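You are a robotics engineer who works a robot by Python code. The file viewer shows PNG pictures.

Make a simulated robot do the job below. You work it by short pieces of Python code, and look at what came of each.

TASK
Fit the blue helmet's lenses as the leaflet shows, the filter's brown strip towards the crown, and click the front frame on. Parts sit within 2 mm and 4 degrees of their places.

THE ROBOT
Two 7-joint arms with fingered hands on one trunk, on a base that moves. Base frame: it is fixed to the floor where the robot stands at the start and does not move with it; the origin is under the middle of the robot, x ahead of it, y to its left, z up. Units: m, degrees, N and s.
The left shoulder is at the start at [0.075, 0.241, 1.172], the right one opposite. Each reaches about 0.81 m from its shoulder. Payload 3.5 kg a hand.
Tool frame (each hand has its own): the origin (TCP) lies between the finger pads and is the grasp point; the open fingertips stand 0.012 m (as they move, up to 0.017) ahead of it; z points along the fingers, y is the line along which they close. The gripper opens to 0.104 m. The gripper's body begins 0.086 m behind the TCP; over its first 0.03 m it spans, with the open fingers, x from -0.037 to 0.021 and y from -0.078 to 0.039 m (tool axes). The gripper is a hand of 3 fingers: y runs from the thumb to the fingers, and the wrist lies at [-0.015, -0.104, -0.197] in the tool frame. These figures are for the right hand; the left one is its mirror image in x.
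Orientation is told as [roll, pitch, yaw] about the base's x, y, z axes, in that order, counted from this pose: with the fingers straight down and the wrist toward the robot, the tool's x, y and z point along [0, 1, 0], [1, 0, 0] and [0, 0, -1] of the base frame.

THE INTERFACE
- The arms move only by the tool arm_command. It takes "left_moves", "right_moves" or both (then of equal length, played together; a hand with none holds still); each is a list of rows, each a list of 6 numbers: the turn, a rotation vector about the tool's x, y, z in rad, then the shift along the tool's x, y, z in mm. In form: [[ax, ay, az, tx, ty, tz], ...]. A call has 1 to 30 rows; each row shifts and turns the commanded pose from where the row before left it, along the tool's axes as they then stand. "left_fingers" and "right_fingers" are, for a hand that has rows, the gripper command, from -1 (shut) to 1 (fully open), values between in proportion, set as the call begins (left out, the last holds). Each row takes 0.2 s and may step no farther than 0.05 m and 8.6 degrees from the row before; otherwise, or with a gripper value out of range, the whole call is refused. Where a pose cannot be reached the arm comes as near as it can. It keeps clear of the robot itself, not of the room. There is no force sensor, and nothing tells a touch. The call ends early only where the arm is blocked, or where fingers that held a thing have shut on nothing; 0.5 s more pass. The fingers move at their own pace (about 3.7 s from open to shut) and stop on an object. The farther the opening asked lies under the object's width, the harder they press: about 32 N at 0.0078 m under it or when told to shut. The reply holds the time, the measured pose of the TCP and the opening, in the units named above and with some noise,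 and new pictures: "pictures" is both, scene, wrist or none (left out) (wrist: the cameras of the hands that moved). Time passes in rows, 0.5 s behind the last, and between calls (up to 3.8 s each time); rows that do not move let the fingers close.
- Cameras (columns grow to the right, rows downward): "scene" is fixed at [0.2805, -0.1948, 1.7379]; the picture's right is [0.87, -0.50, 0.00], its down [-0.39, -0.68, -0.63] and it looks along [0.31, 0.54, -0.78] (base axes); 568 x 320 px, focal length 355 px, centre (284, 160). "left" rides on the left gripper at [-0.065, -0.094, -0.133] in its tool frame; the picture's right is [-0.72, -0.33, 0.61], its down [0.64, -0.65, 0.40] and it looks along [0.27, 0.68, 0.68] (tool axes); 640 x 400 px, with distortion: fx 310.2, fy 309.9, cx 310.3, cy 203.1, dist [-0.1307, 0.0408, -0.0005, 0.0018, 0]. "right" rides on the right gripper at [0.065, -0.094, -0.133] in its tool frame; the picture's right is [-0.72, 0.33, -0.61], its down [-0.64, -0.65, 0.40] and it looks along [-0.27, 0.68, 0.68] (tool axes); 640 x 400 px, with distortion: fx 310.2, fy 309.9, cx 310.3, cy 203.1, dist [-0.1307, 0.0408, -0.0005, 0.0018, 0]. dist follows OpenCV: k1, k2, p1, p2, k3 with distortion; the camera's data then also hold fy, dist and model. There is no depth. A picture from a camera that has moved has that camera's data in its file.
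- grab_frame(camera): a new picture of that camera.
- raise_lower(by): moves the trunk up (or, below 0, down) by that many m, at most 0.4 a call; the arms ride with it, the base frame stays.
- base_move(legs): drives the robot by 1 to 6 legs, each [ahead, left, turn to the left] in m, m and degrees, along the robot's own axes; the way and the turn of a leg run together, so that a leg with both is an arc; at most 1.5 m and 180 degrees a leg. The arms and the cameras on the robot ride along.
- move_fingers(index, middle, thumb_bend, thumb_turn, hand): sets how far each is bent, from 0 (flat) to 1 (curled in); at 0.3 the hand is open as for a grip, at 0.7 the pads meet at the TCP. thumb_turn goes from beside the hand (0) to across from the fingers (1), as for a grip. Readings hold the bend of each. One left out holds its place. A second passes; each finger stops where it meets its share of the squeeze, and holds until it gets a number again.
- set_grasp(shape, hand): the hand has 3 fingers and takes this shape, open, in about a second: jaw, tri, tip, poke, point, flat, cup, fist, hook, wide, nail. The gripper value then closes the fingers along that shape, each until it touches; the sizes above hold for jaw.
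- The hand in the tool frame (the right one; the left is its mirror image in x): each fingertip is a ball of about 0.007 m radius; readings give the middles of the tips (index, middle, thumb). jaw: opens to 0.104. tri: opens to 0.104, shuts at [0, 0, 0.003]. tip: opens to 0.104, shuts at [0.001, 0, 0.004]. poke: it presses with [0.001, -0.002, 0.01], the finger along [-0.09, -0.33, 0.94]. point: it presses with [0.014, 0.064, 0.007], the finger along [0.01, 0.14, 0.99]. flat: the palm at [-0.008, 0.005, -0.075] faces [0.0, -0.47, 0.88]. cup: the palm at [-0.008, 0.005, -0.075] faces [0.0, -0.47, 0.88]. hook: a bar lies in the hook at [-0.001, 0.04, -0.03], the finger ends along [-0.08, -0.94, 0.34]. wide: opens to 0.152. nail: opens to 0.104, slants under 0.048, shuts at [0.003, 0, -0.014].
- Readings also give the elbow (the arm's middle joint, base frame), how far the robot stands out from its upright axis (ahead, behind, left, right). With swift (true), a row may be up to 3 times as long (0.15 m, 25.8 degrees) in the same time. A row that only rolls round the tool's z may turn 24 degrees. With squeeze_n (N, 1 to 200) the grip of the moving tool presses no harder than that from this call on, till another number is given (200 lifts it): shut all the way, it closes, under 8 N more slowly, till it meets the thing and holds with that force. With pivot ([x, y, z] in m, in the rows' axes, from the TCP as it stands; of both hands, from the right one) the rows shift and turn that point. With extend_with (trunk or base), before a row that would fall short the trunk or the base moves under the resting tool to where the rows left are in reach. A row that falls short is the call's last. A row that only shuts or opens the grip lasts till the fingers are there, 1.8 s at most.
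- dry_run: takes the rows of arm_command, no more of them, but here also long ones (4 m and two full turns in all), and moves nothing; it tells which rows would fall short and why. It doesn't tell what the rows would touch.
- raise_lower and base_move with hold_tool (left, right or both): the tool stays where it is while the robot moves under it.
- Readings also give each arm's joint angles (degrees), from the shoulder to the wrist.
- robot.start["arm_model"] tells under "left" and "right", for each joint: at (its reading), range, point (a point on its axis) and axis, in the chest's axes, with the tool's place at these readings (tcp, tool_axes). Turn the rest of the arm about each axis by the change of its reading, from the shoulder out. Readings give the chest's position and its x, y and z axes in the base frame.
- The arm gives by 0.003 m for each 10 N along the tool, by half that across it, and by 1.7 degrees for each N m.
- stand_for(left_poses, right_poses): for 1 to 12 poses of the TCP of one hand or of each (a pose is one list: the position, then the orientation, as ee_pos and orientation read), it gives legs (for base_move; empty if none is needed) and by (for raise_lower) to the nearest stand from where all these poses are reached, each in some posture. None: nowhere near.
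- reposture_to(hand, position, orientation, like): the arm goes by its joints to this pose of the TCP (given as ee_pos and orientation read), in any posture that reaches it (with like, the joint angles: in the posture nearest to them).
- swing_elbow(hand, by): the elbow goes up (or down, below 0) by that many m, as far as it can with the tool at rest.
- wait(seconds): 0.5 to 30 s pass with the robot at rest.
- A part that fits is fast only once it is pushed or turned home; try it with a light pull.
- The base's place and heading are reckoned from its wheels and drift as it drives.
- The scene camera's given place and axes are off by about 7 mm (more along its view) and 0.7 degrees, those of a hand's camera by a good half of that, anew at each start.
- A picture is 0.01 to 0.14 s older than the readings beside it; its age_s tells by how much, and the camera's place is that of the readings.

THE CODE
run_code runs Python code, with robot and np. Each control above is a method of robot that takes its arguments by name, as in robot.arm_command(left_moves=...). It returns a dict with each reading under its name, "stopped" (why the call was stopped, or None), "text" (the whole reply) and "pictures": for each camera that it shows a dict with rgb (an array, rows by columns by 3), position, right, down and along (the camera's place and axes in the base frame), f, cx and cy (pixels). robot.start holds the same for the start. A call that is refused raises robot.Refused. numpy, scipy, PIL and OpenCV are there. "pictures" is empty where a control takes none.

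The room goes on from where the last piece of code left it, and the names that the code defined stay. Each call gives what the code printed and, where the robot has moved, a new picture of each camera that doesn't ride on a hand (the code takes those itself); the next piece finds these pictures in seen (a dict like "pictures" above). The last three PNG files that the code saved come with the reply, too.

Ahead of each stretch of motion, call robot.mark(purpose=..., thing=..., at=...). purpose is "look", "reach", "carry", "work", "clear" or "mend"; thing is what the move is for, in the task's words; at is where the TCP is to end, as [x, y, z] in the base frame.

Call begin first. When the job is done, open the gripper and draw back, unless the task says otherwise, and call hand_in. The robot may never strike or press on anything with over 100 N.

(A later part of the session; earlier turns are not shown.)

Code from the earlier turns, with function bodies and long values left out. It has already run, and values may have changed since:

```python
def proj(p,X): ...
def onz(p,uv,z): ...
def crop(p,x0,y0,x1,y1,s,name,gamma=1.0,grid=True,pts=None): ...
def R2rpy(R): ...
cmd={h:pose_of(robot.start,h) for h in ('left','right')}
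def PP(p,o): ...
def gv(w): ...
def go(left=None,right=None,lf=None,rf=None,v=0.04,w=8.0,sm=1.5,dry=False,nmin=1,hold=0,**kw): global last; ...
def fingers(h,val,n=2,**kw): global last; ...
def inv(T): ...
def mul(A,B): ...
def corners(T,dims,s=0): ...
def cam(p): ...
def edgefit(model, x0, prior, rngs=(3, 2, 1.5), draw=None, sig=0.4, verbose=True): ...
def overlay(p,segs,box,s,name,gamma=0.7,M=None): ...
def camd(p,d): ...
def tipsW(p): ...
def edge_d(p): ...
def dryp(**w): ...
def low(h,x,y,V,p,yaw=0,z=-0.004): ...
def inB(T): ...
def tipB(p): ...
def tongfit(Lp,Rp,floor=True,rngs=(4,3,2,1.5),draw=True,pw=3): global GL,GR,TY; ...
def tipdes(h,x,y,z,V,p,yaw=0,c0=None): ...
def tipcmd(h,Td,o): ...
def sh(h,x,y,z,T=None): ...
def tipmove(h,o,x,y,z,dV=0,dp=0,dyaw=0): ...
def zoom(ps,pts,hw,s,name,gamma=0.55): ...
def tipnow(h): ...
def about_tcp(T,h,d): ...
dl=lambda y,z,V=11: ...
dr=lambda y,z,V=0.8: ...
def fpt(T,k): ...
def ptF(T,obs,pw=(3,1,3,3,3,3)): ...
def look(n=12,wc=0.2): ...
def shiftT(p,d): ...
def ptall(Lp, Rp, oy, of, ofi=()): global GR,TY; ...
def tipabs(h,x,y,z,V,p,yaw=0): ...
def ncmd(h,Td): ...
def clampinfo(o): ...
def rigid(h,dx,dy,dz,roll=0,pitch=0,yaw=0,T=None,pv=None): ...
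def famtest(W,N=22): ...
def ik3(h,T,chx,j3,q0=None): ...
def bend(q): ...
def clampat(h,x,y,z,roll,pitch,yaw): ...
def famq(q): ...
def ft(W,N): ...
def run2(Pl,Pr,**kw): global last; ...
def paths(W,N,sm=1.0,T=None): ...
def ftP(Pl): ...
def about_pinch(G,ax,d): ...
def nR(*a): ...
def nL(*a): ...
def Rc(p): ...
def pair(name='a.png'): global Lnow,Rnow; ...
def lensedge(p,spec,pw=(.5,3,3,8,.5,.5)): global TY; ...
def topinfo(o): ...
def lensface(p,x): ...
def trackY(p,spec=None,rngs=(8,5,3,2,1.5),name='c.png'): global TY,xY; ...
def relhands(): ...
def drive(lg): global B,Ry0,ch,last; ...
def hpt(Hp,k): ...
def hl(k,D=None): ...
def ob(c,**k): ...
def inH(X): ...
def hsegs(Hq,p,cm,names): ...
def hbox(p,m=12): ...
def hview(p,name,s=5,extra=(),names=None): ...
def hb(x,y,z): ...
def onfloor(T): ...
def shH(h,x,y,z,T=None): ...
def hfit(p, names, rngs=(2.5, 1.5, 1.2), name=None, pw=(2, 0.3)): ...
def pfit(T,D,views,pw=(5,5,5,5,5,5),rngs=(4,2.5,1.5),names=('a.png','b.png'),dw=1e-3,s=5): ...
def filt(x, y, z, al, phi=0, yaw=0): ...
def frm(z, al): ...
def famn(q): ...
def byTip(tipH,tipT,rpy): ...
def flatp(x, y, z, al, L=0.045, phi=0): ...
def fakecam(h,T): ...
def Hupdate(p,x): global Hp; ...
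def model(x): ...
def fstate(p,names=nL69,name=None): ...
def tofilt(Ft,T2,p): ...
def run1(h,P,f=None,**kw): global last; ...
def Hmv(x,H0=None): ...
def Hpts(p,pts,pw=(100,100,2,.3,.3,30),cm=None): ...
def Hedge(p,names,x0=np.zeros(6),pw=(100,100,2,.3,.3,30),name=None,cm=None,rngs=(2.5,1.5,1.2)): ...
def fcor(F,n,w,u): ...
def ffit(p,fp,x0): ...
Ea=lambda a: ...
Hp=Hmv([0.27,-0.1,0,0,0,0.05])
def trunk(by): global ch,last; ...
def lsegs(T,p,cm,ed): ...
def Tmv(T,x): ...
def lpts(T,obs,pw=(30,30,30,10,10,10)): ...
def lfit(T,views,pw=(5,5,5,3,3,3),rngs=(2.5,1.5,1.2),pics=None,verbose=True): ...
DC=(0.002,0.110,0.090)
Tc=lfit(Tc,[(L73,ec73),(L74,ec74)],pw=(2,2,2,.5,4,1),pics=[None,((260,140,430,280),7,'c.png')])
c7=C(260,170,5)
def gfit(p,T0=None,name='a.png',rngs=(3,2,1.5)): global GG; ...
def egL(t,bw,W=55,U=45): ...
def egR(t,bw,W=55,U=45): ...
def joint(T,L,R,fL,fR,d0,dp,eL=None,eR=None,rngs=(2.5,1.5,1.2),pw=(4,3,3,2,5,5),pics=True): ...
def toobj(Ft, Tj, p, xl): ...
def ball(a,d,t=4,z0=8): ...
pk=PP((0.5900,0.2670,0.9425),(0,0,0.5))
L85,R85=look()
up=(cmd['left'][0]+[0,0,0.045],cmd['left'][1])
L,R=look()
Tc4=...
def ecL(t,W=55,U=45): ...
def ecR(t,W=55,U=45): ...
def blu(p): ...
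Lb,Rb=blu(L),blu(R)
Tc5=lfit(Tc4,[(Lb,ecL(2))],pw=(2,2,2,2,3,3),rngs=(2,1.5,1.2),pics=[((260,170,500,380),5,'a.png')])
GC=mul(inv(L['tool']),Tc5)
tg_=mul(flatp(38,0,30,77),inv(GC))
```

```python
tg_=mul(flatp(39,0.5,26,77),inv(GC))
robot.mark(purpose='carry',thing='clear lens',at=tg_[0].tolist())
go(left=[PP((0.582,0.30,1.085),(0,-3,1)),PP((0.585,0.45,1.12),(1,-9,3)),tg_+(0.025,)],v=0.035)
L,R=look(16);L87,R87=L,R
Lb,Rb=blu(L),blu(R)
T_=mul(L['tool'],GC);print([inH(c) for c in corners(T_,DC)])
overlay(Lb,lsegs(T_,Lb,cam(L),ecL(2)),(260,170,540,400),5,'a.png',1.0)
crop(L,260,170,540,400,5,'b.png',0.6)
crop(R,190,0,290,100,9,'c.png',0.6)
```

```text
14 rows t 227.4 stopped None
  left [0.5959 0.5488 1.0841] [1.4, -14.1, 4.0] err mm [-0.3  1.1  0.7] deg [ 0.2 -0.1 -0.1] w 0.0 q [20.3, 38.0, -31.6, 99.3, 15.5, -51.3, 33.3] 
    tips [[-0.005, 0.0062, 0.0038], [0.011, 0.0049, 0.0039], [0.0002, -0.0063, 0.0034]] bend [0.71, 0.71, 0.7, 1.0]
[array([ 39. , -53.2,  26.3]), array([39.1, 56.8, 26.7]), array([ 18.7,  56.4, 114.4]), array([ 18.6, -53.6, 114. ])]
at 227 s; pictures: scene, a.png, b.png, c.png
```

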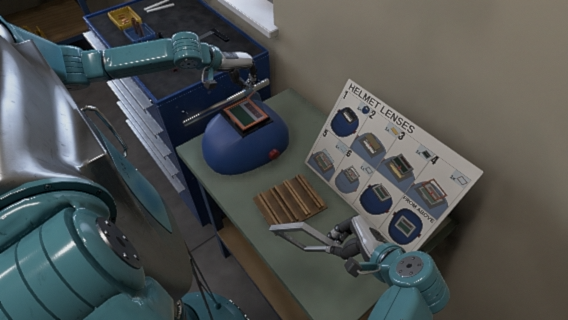

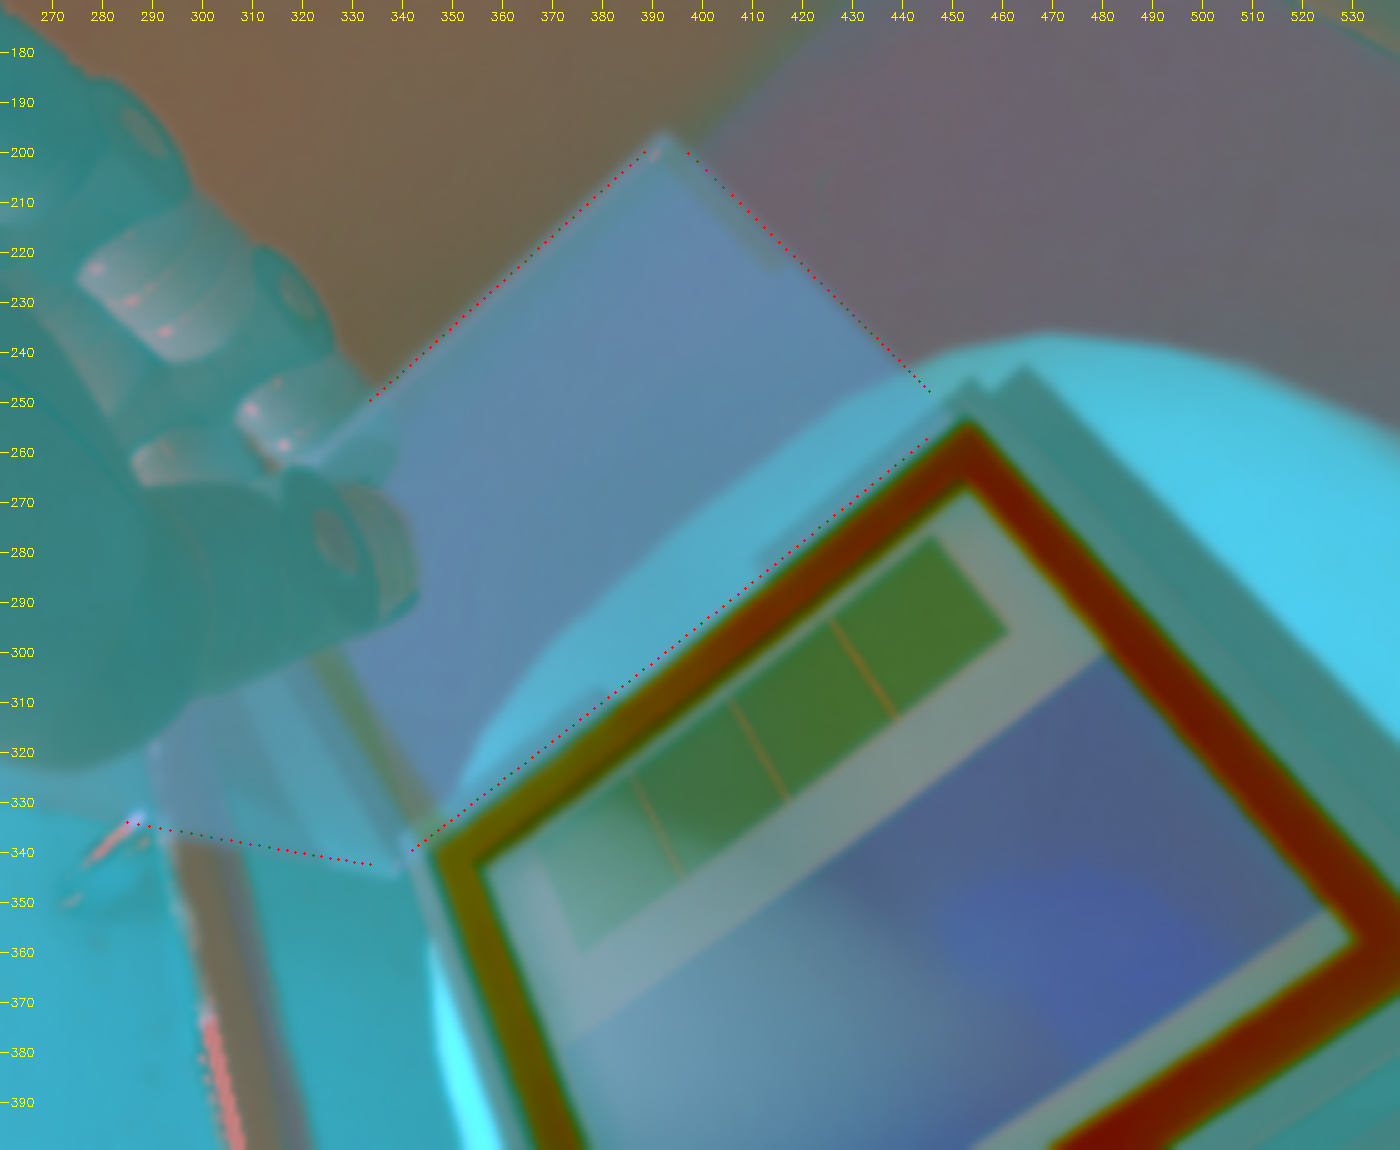

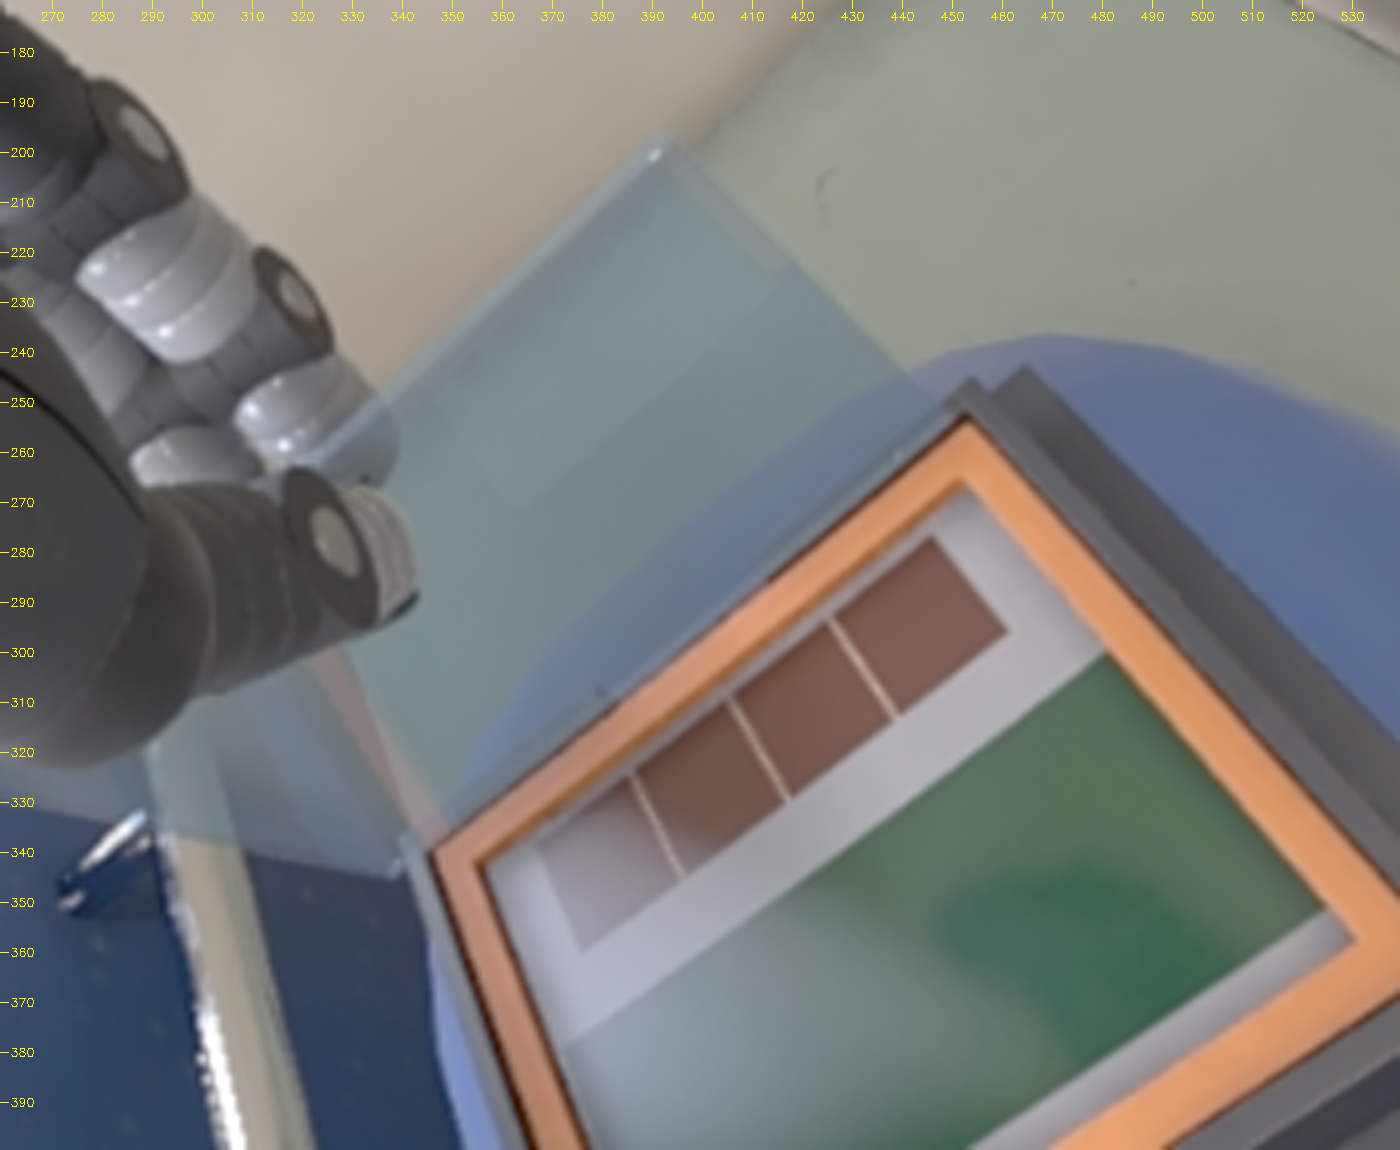

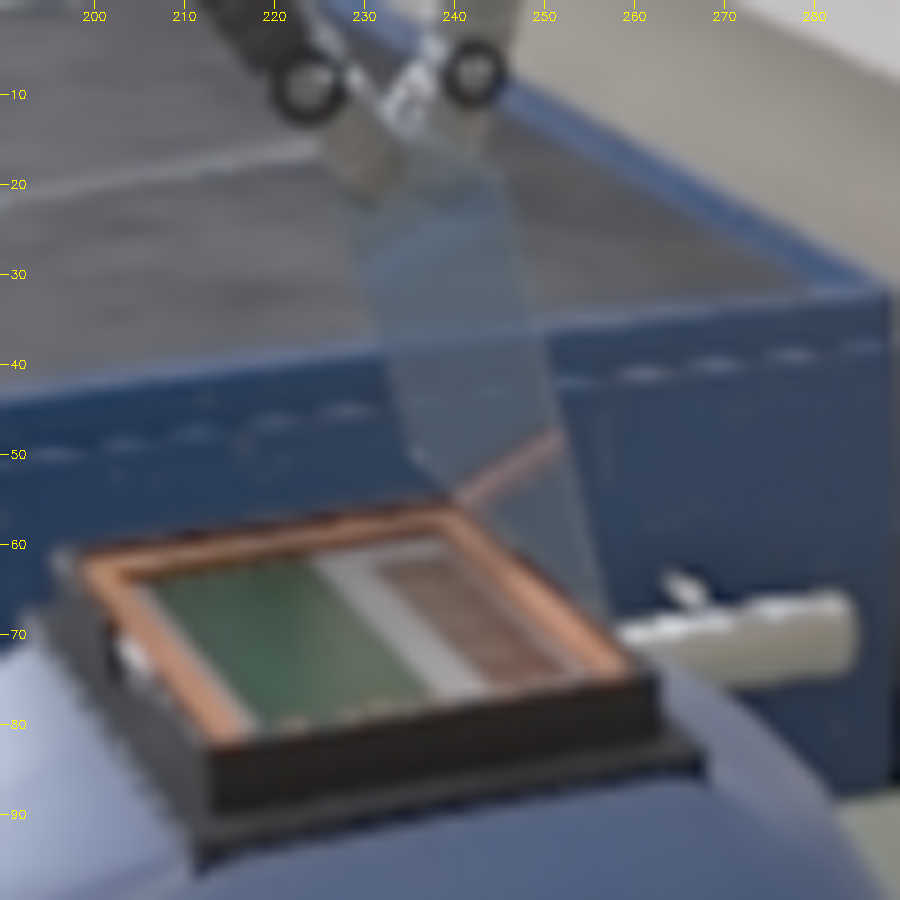

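```python
eHL2=[((54,-66.8,0),(-20,-66.8,0)),((37.6,-36,8),(37.6,10,8)),((17.8,-36,8),(17.8,30,8)),((7.2,-45,8),(7.2,30,8)),((-32.1,-45,8),(-32.1,-8,8)),((36,-39.5,8),(20,-39.5,8)),((43,59.9,14.1),(5,59.9,14.1)),((44,-59.9,14.1),(-30,-59.9,14.1))]
eHR2=[((-56.7,-60,0),(-56.7,60,0)),((7.2,-32,8),(7.2,38,8)),((-32.1,-32,8),(-32.1,38,8)),((17.8,-33,8),(17.8,33,8)),((-42,-56.1,14.1),(35,-56.1,14.1))]
def camfit(p,ed,pw=(2,2,2,.3,.3,.3),x0=np.zeros(6)):
    model=lambda x:lsegs(Hp,p,camd(p,x),ed)
    x,sd,M=edgefit(model,x0,lambda x:(x-x0)/np.array(pw),(2.5,1.5,1.2));print(p['hand'],x.round(2));return x
xl0=np.array([0.3,-1.8,0,-0.4,0,-0.1]);xr0=np.array([-0.9,-2.3,2.5,-0.1,-0.05,-0.05])
xl=camfit(L,eHL2,x0=xl0);xr=camfit(R,eHR2,x0=xr0)
cl=camd(L,xl)
for nm,uv,z in (('gask in FL',(474,861),12),('gask in FR',(961,478),12),('gask in NR',(1358,939),12),('gask out FR',(966,417),12),('gask out FL',(434,853),12),('ti FL',(427,850),14.1),('ti FR',(966,408),14.1)):
    print(nm,inH(onz(cl,c7(*uv),Hp[0][2]+z/1e3)))
def cfit(T,L,R,xl,xr,eL,eR,pts=(),pw=(4,3,3,2,5,5),rngs=(3,2,1.5,1.2)):
    Lb,Rb=blu(L),R;cl=camd(L,xl);cr=camd(R,xr)
    model=lambda x:lsegs(Tmv(T,x),Lb,cl,eL)+lsegs(Tmv(T,x),Rb,cr,eR)
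    def pr(x):
        Q=Tmv(T,x);return np.concatenate([x/np.array(pw)]+[(proj(cl if h=='L' else cr,Q[0]+Q[1]@np.array(a)/1e3)[0]-np.array(uv))/0.5 for h,a,uv in pts])
    x,sd,M=edgefit(model,np.zeros(6),pr,rngs);print(x.round(2),sd.round(2),(pr(x)[6:]*.5).round(1))
    Q=Tmv(T,x);overlay(L,lsegs(Q,L,cl,ecL(2)),(260,170,540,400),5,'a.png',0.6);overlay(R,lsegs(Q,R,cr,ecR(2)),(190,0,290,100),9,'c.png',0.6)
    print([inH(c) for c in corners(Q,DC)]);return Q
e_=ecL(2);eL_=[e_[0],e_[1],((-1,-55,-40),(-1,-55,-20)),((-1,-55,8),(-1,-55,42))]
Tq=cfit(T_,L,R,xl,xr,eL_,[],[('L',(-1,-55,45),c7(393,881))])
Tq=cfit(T_,L,R,xl,xr,eL_,ecR(2)[:2],[('L',(-1,-55,45),c7(393,881))])
```

```text
0:52/0.11/0.21 1:30/0.00/0.01 2:45/-0.19/0.10 3:53/-0.10/0.01 4:31/0.10/0.01 5:10/0.11/0.00 6:20/0.10/0.09 7:52/-0.69/0.09
left [ 1.48 -2.17  1.45 -0.57 -0.06  0.02]
0:13/0.30/0.30 1:8/0.10/0.05 2:8/-0.10/0.05 3:8/-0.10/0.00 4:20/-0.10/0.10
right [-1.08 -2.67  2.88 -0.09 -0.08 -0.02]
gask in FL [39.2 48.8 12. ]
gask in FR [ 39.2 -48.3  12. ]
gask in NR [-37.6 -49.1  12. ]
gask out FR [ 46.7 -54.7  12. ]
gask out FL [45.  55.3 12. ]
ti FL [44.7 55.1 14.1]
ti FR [ 46.4 -55.6  14.1]
0:36/0.00/0.00 1:34/-0.00/0.10 2:11/0.01/0.10 3:14/0.04/0.15
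[ 0.16  0.66  1.94  0.63 -1.35 -1.25] [0.51 0.12 0.78 0.25 0.28 0.5 ] [-0.  -0.2]
[array([ 39.8, -53.4,  23.9]), array([37.4, 56.6, 25. ]), array([ 19. ,  55.3, 113.1]), array([ 21.5, -54.7, 112. ])]
0:36/-0.00/0.10 1:35/-0.20/0.10 2:12/0.05/0.05 3:14/0.20/0.10 0:18/-0.11/0.10 1:10/-0.30/0.10
[-0.49  0.76  1.03  0.4  -1.6  -0.67] [0.19 0.12 0.37 0.18 0.2  0.18] [-0.2 -0.1]
[array([ 38.2, -53.7,  24.7]), array([36.9, 56.3, 25.6]), array([ 19. ,  55.4, 113.8]), array([ 20.3, -54.6, 112.9])]
at 227 s; pictures: a.png, c.png
```

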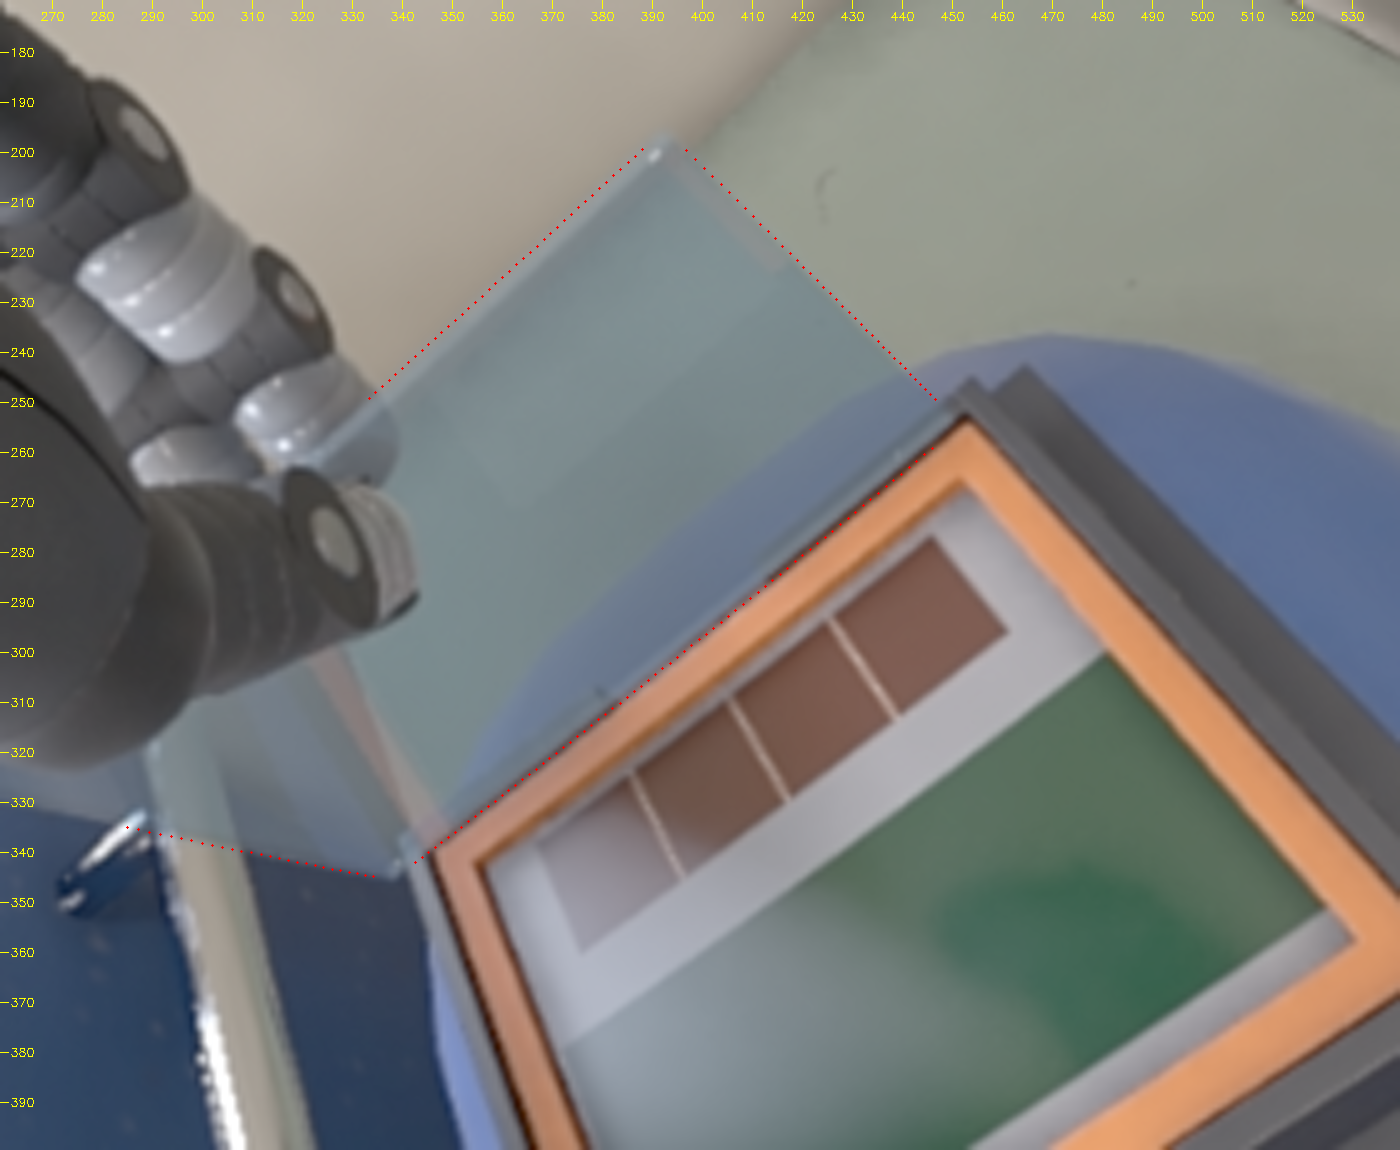

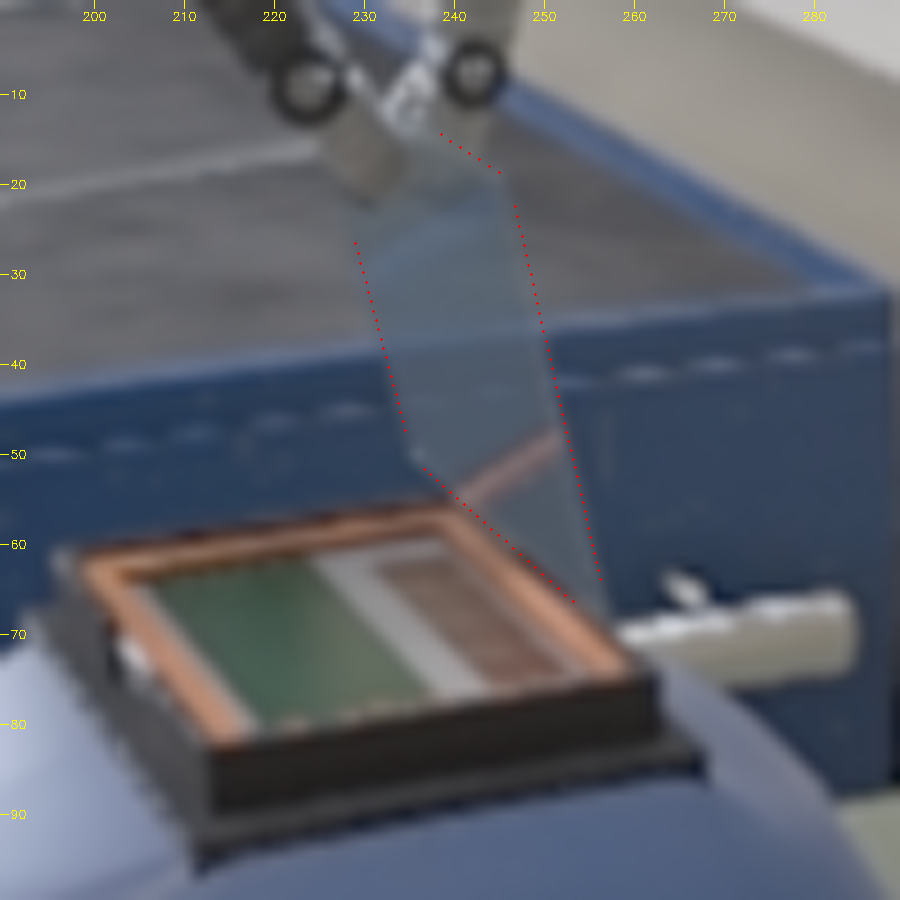

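```python
Ft=flatp(40.5,-0.2,14.2,77);w2=toobj(Ft,Tq,L,None);w1=toobj(flatp(39.5,-0.2,19,77),Tq,L,None)
robot.mark(purpose='carry',thing='clear lens',at=w2[0].tolist())
go(left=[w1,w2],v=0.004,w=2)
L,R=look(16);L88,R88=L,R
eHL3=[((54,-66.8,0),(-20,-66.8,0)),((17.8,-36,8),(17.8,30,8)),((7.2,-45,8),(7.2,30,8)),((-32.1,-45,8),(-32.1,-8,8)),((32,-39.5,8),(20,-39.5,8)),((33,56.1,14.1),(0,56.1,14.1)),((33,-56.1,14.1),(-30,-56.1,14.1))]
xl=camfit(L,eHL3,x0=xl0);xr=camfit(R,eHR2,x0=xr0)
crop(L,315,230,475,365,9,'b.png',0.6)
Tq=cfit(Ft,L,R,xl,xr,eL_,ecR(2)[:2])
```

```text
5 rows t 228.7 stopped None
  left [0.5989 0.5482 1.0723] [1.1, -15.6, 3.5] err mm [1.9 1.  0.4] deg [ 0.2 -0.1  0. ] w 0.0 q [18.8, 37.4, -31.4, 97.7, 13.9, -47.2, 33.6] 
    tips [[-0.0053, 0.0055, 0.0039], [0.0106, 0.0043, 0.0044], [-0.0013, -0.0064, 0.0029]] bend [0.7, 0.71, 0.7, 1.0]
0:53/-0.05/0.17 1:46/-0.10/0.12 2:55/-0.11/0.03 3:33/0.14/0.07 4:7/0.10/0.02 5:21/0.07/0.04 6:6/-0.16/0.04
left [ 1.45 -2.68  0.47 -0.71 -0.07 -0.06]
0:13/0.30/0.20 1:8/0.05/0.05 2:8/-0.10/0.05 3:8/-0.19/0.05 4:20/-0.11/0.10
right [-1.18 -2.73  3.   -0.11 -0.12 -0.03]
0:36/0.00/0.10 1:35/-0.08/0.08 2:11/0.00/0.00 3:13/0.04/0.09 0:18/-0.01/0.20 1:10/-0.24/0.10
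[-0.47 -1.    0.21  1.75 -1.2  -2.73] [0.18 0.11 0.5  0.24 0.3  0.2 ] []
[array([ 42. , -52.8,  12.6]), array([36.2, 57.1, 14.8]), array([ 17.9,  54.4, 102.8]), array([ 23.7, -55.5, 100.7])]
at 229 s; pictures: scene, b.png, a.png, c.png
```

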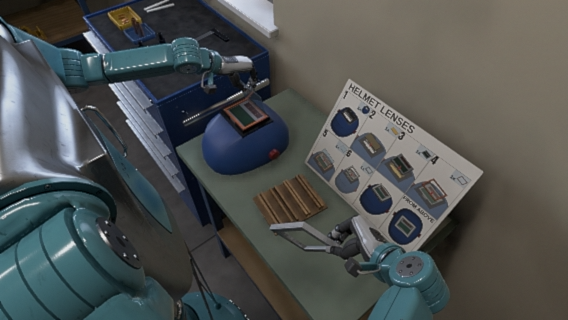

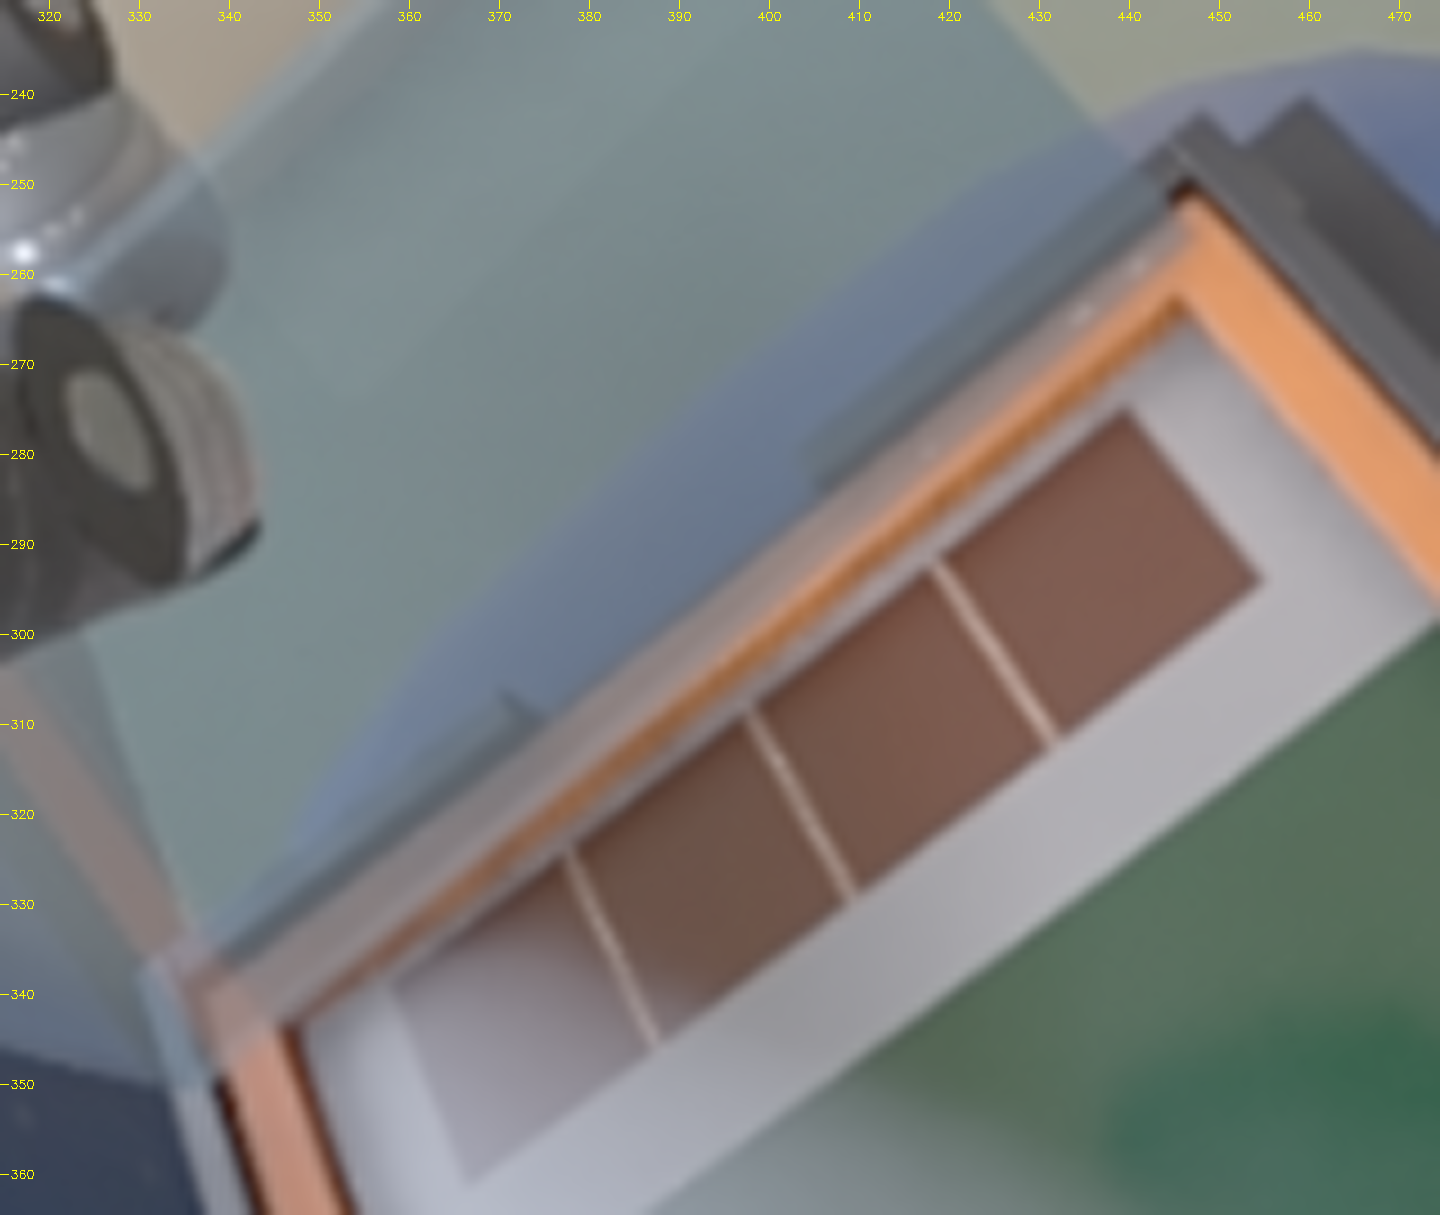

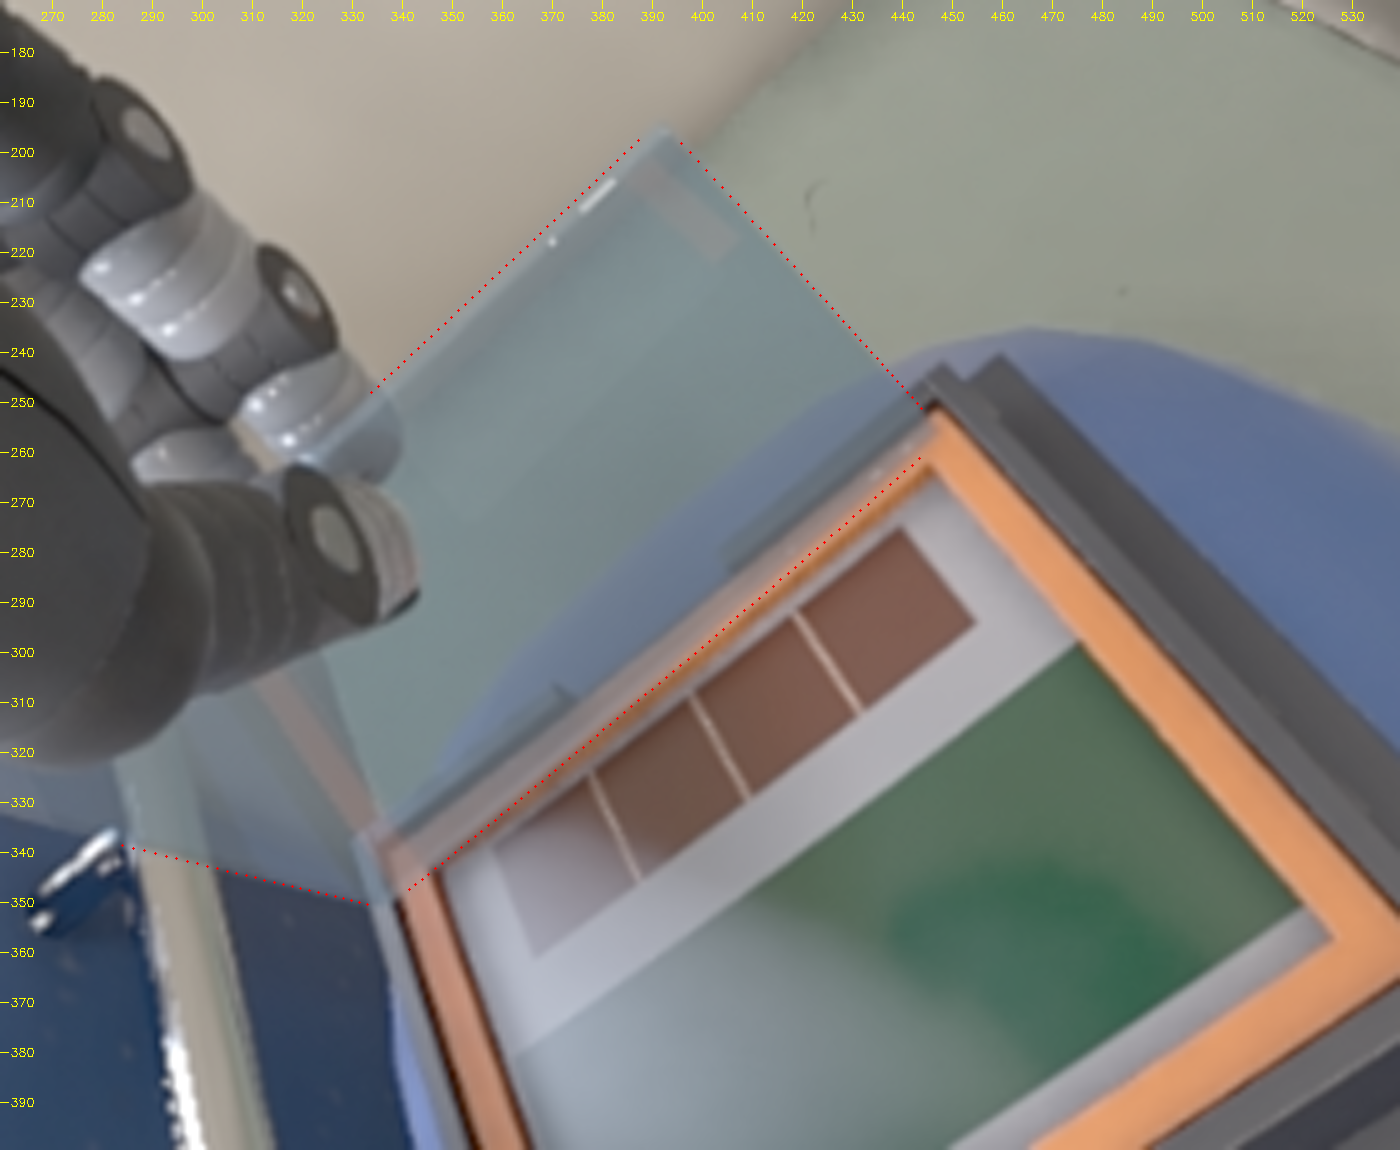

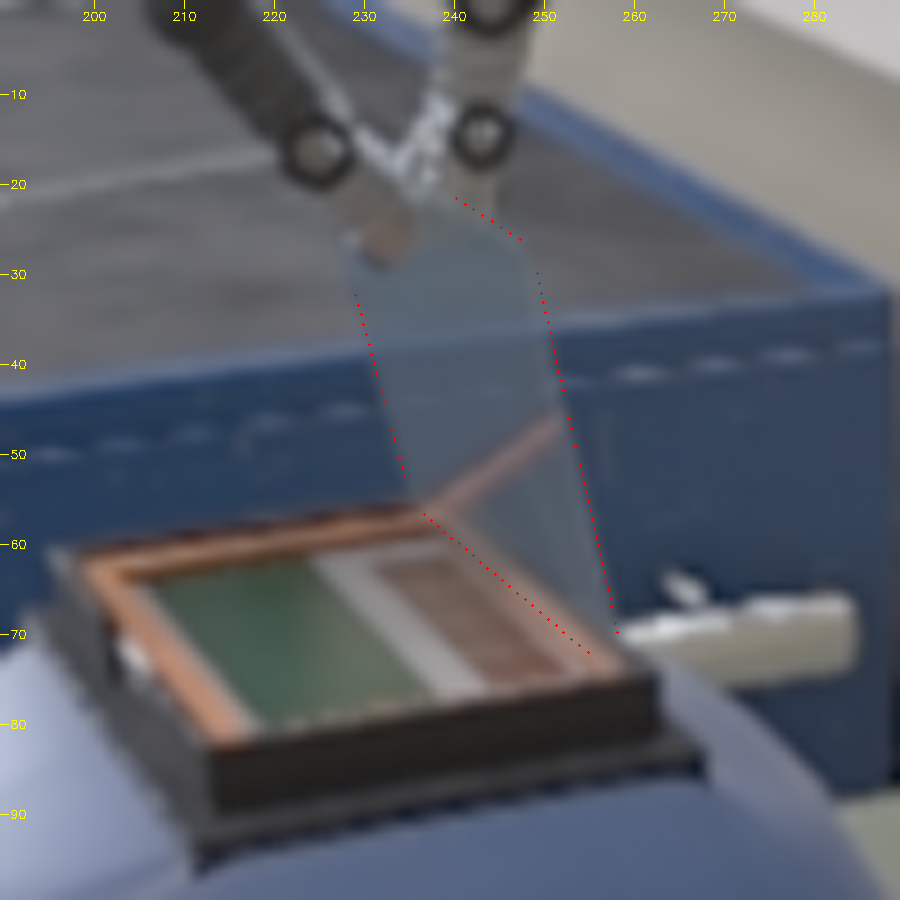

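```python
Ft=flatp(42.8,-0.2,13.0,77);w2=toobj(Ft,Tq,L,None);w1=toobj(flatp(41,-0.3,14.3,77.5,phi=0.7),Tq,L,None)
robot.mark(purpose='carry',thing='clear lens',at=w2[0].tolist())
go(left=[w1,w2],v=0.002,w=1.6)
L,R=look(16);L89,R89=L,R
xl=camfit(L,eHL3,x0=xl0);xr=camfit(R,eHR2,x0=xr0)
crop(L,315,230,475,365,9,'b.png',0.6)
Tq=cfit(Ft,L,R,xl,xr,eL_,ecR(2)[:2])
```

```text
5 rows t 230.2 stopped None
  left [0.5985 0.5491 1.0726] [-0.2, -16.8, 0.9] err mm [-0.3  1.4  1.7] deg [-0.1 -0.   0.1] w 0.0 q [18.9, 39.4, -32.1, 96.6, 18.2, -42.4, 31.0] 
    tips [[-0.0053, 0.0055, 0.0039], [0.0106, 0.0043, 0.0044], [-0.0013, -0.0064, 0.0029]] bend [0.7, 0.71, 0.7, 1.0]
0:52/-0.01/0.10 1:47/-0.19/0.04 2:56/-0.15/0.04 3:34/0.25/0.04 4:7/0.18/0.02 5:17/0.09/0.03 6:5/-0.51/0.00
left [ 0.4  -2.92  1.13 -0.58  0.06 -0.06]
0:13/0.20/0.10 1:8/0.05/0.05 2:8/-0.10/0.05 3:8/-0.10/0.05 4:20/-0.10/0.10
right [-1.19 -2.65  2.9  -0.1  -0.11 -0.04]
0:36/0.01/0.10 1:36/-0.11/0.02 2:11/-0.02/0.00 3:14/0.09/0.05 0:18/-0.09/0.10 1:10/-0.35/0.10
[-0.32 -0.73 -1.38  0.57 -0.82 -0.67] [0.18 0.11 0.48 0.24 0.31 0.2 ] []
[array([ 42.3, -54. ,  13.7]), array([40.8, 56. , 14.5]), array([ 21.8,  55.1, 102.5]), array([ 23.3, -54.9, 101.7])]
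at 230 s; pictures: scene, b.png, a.png, c.png
```

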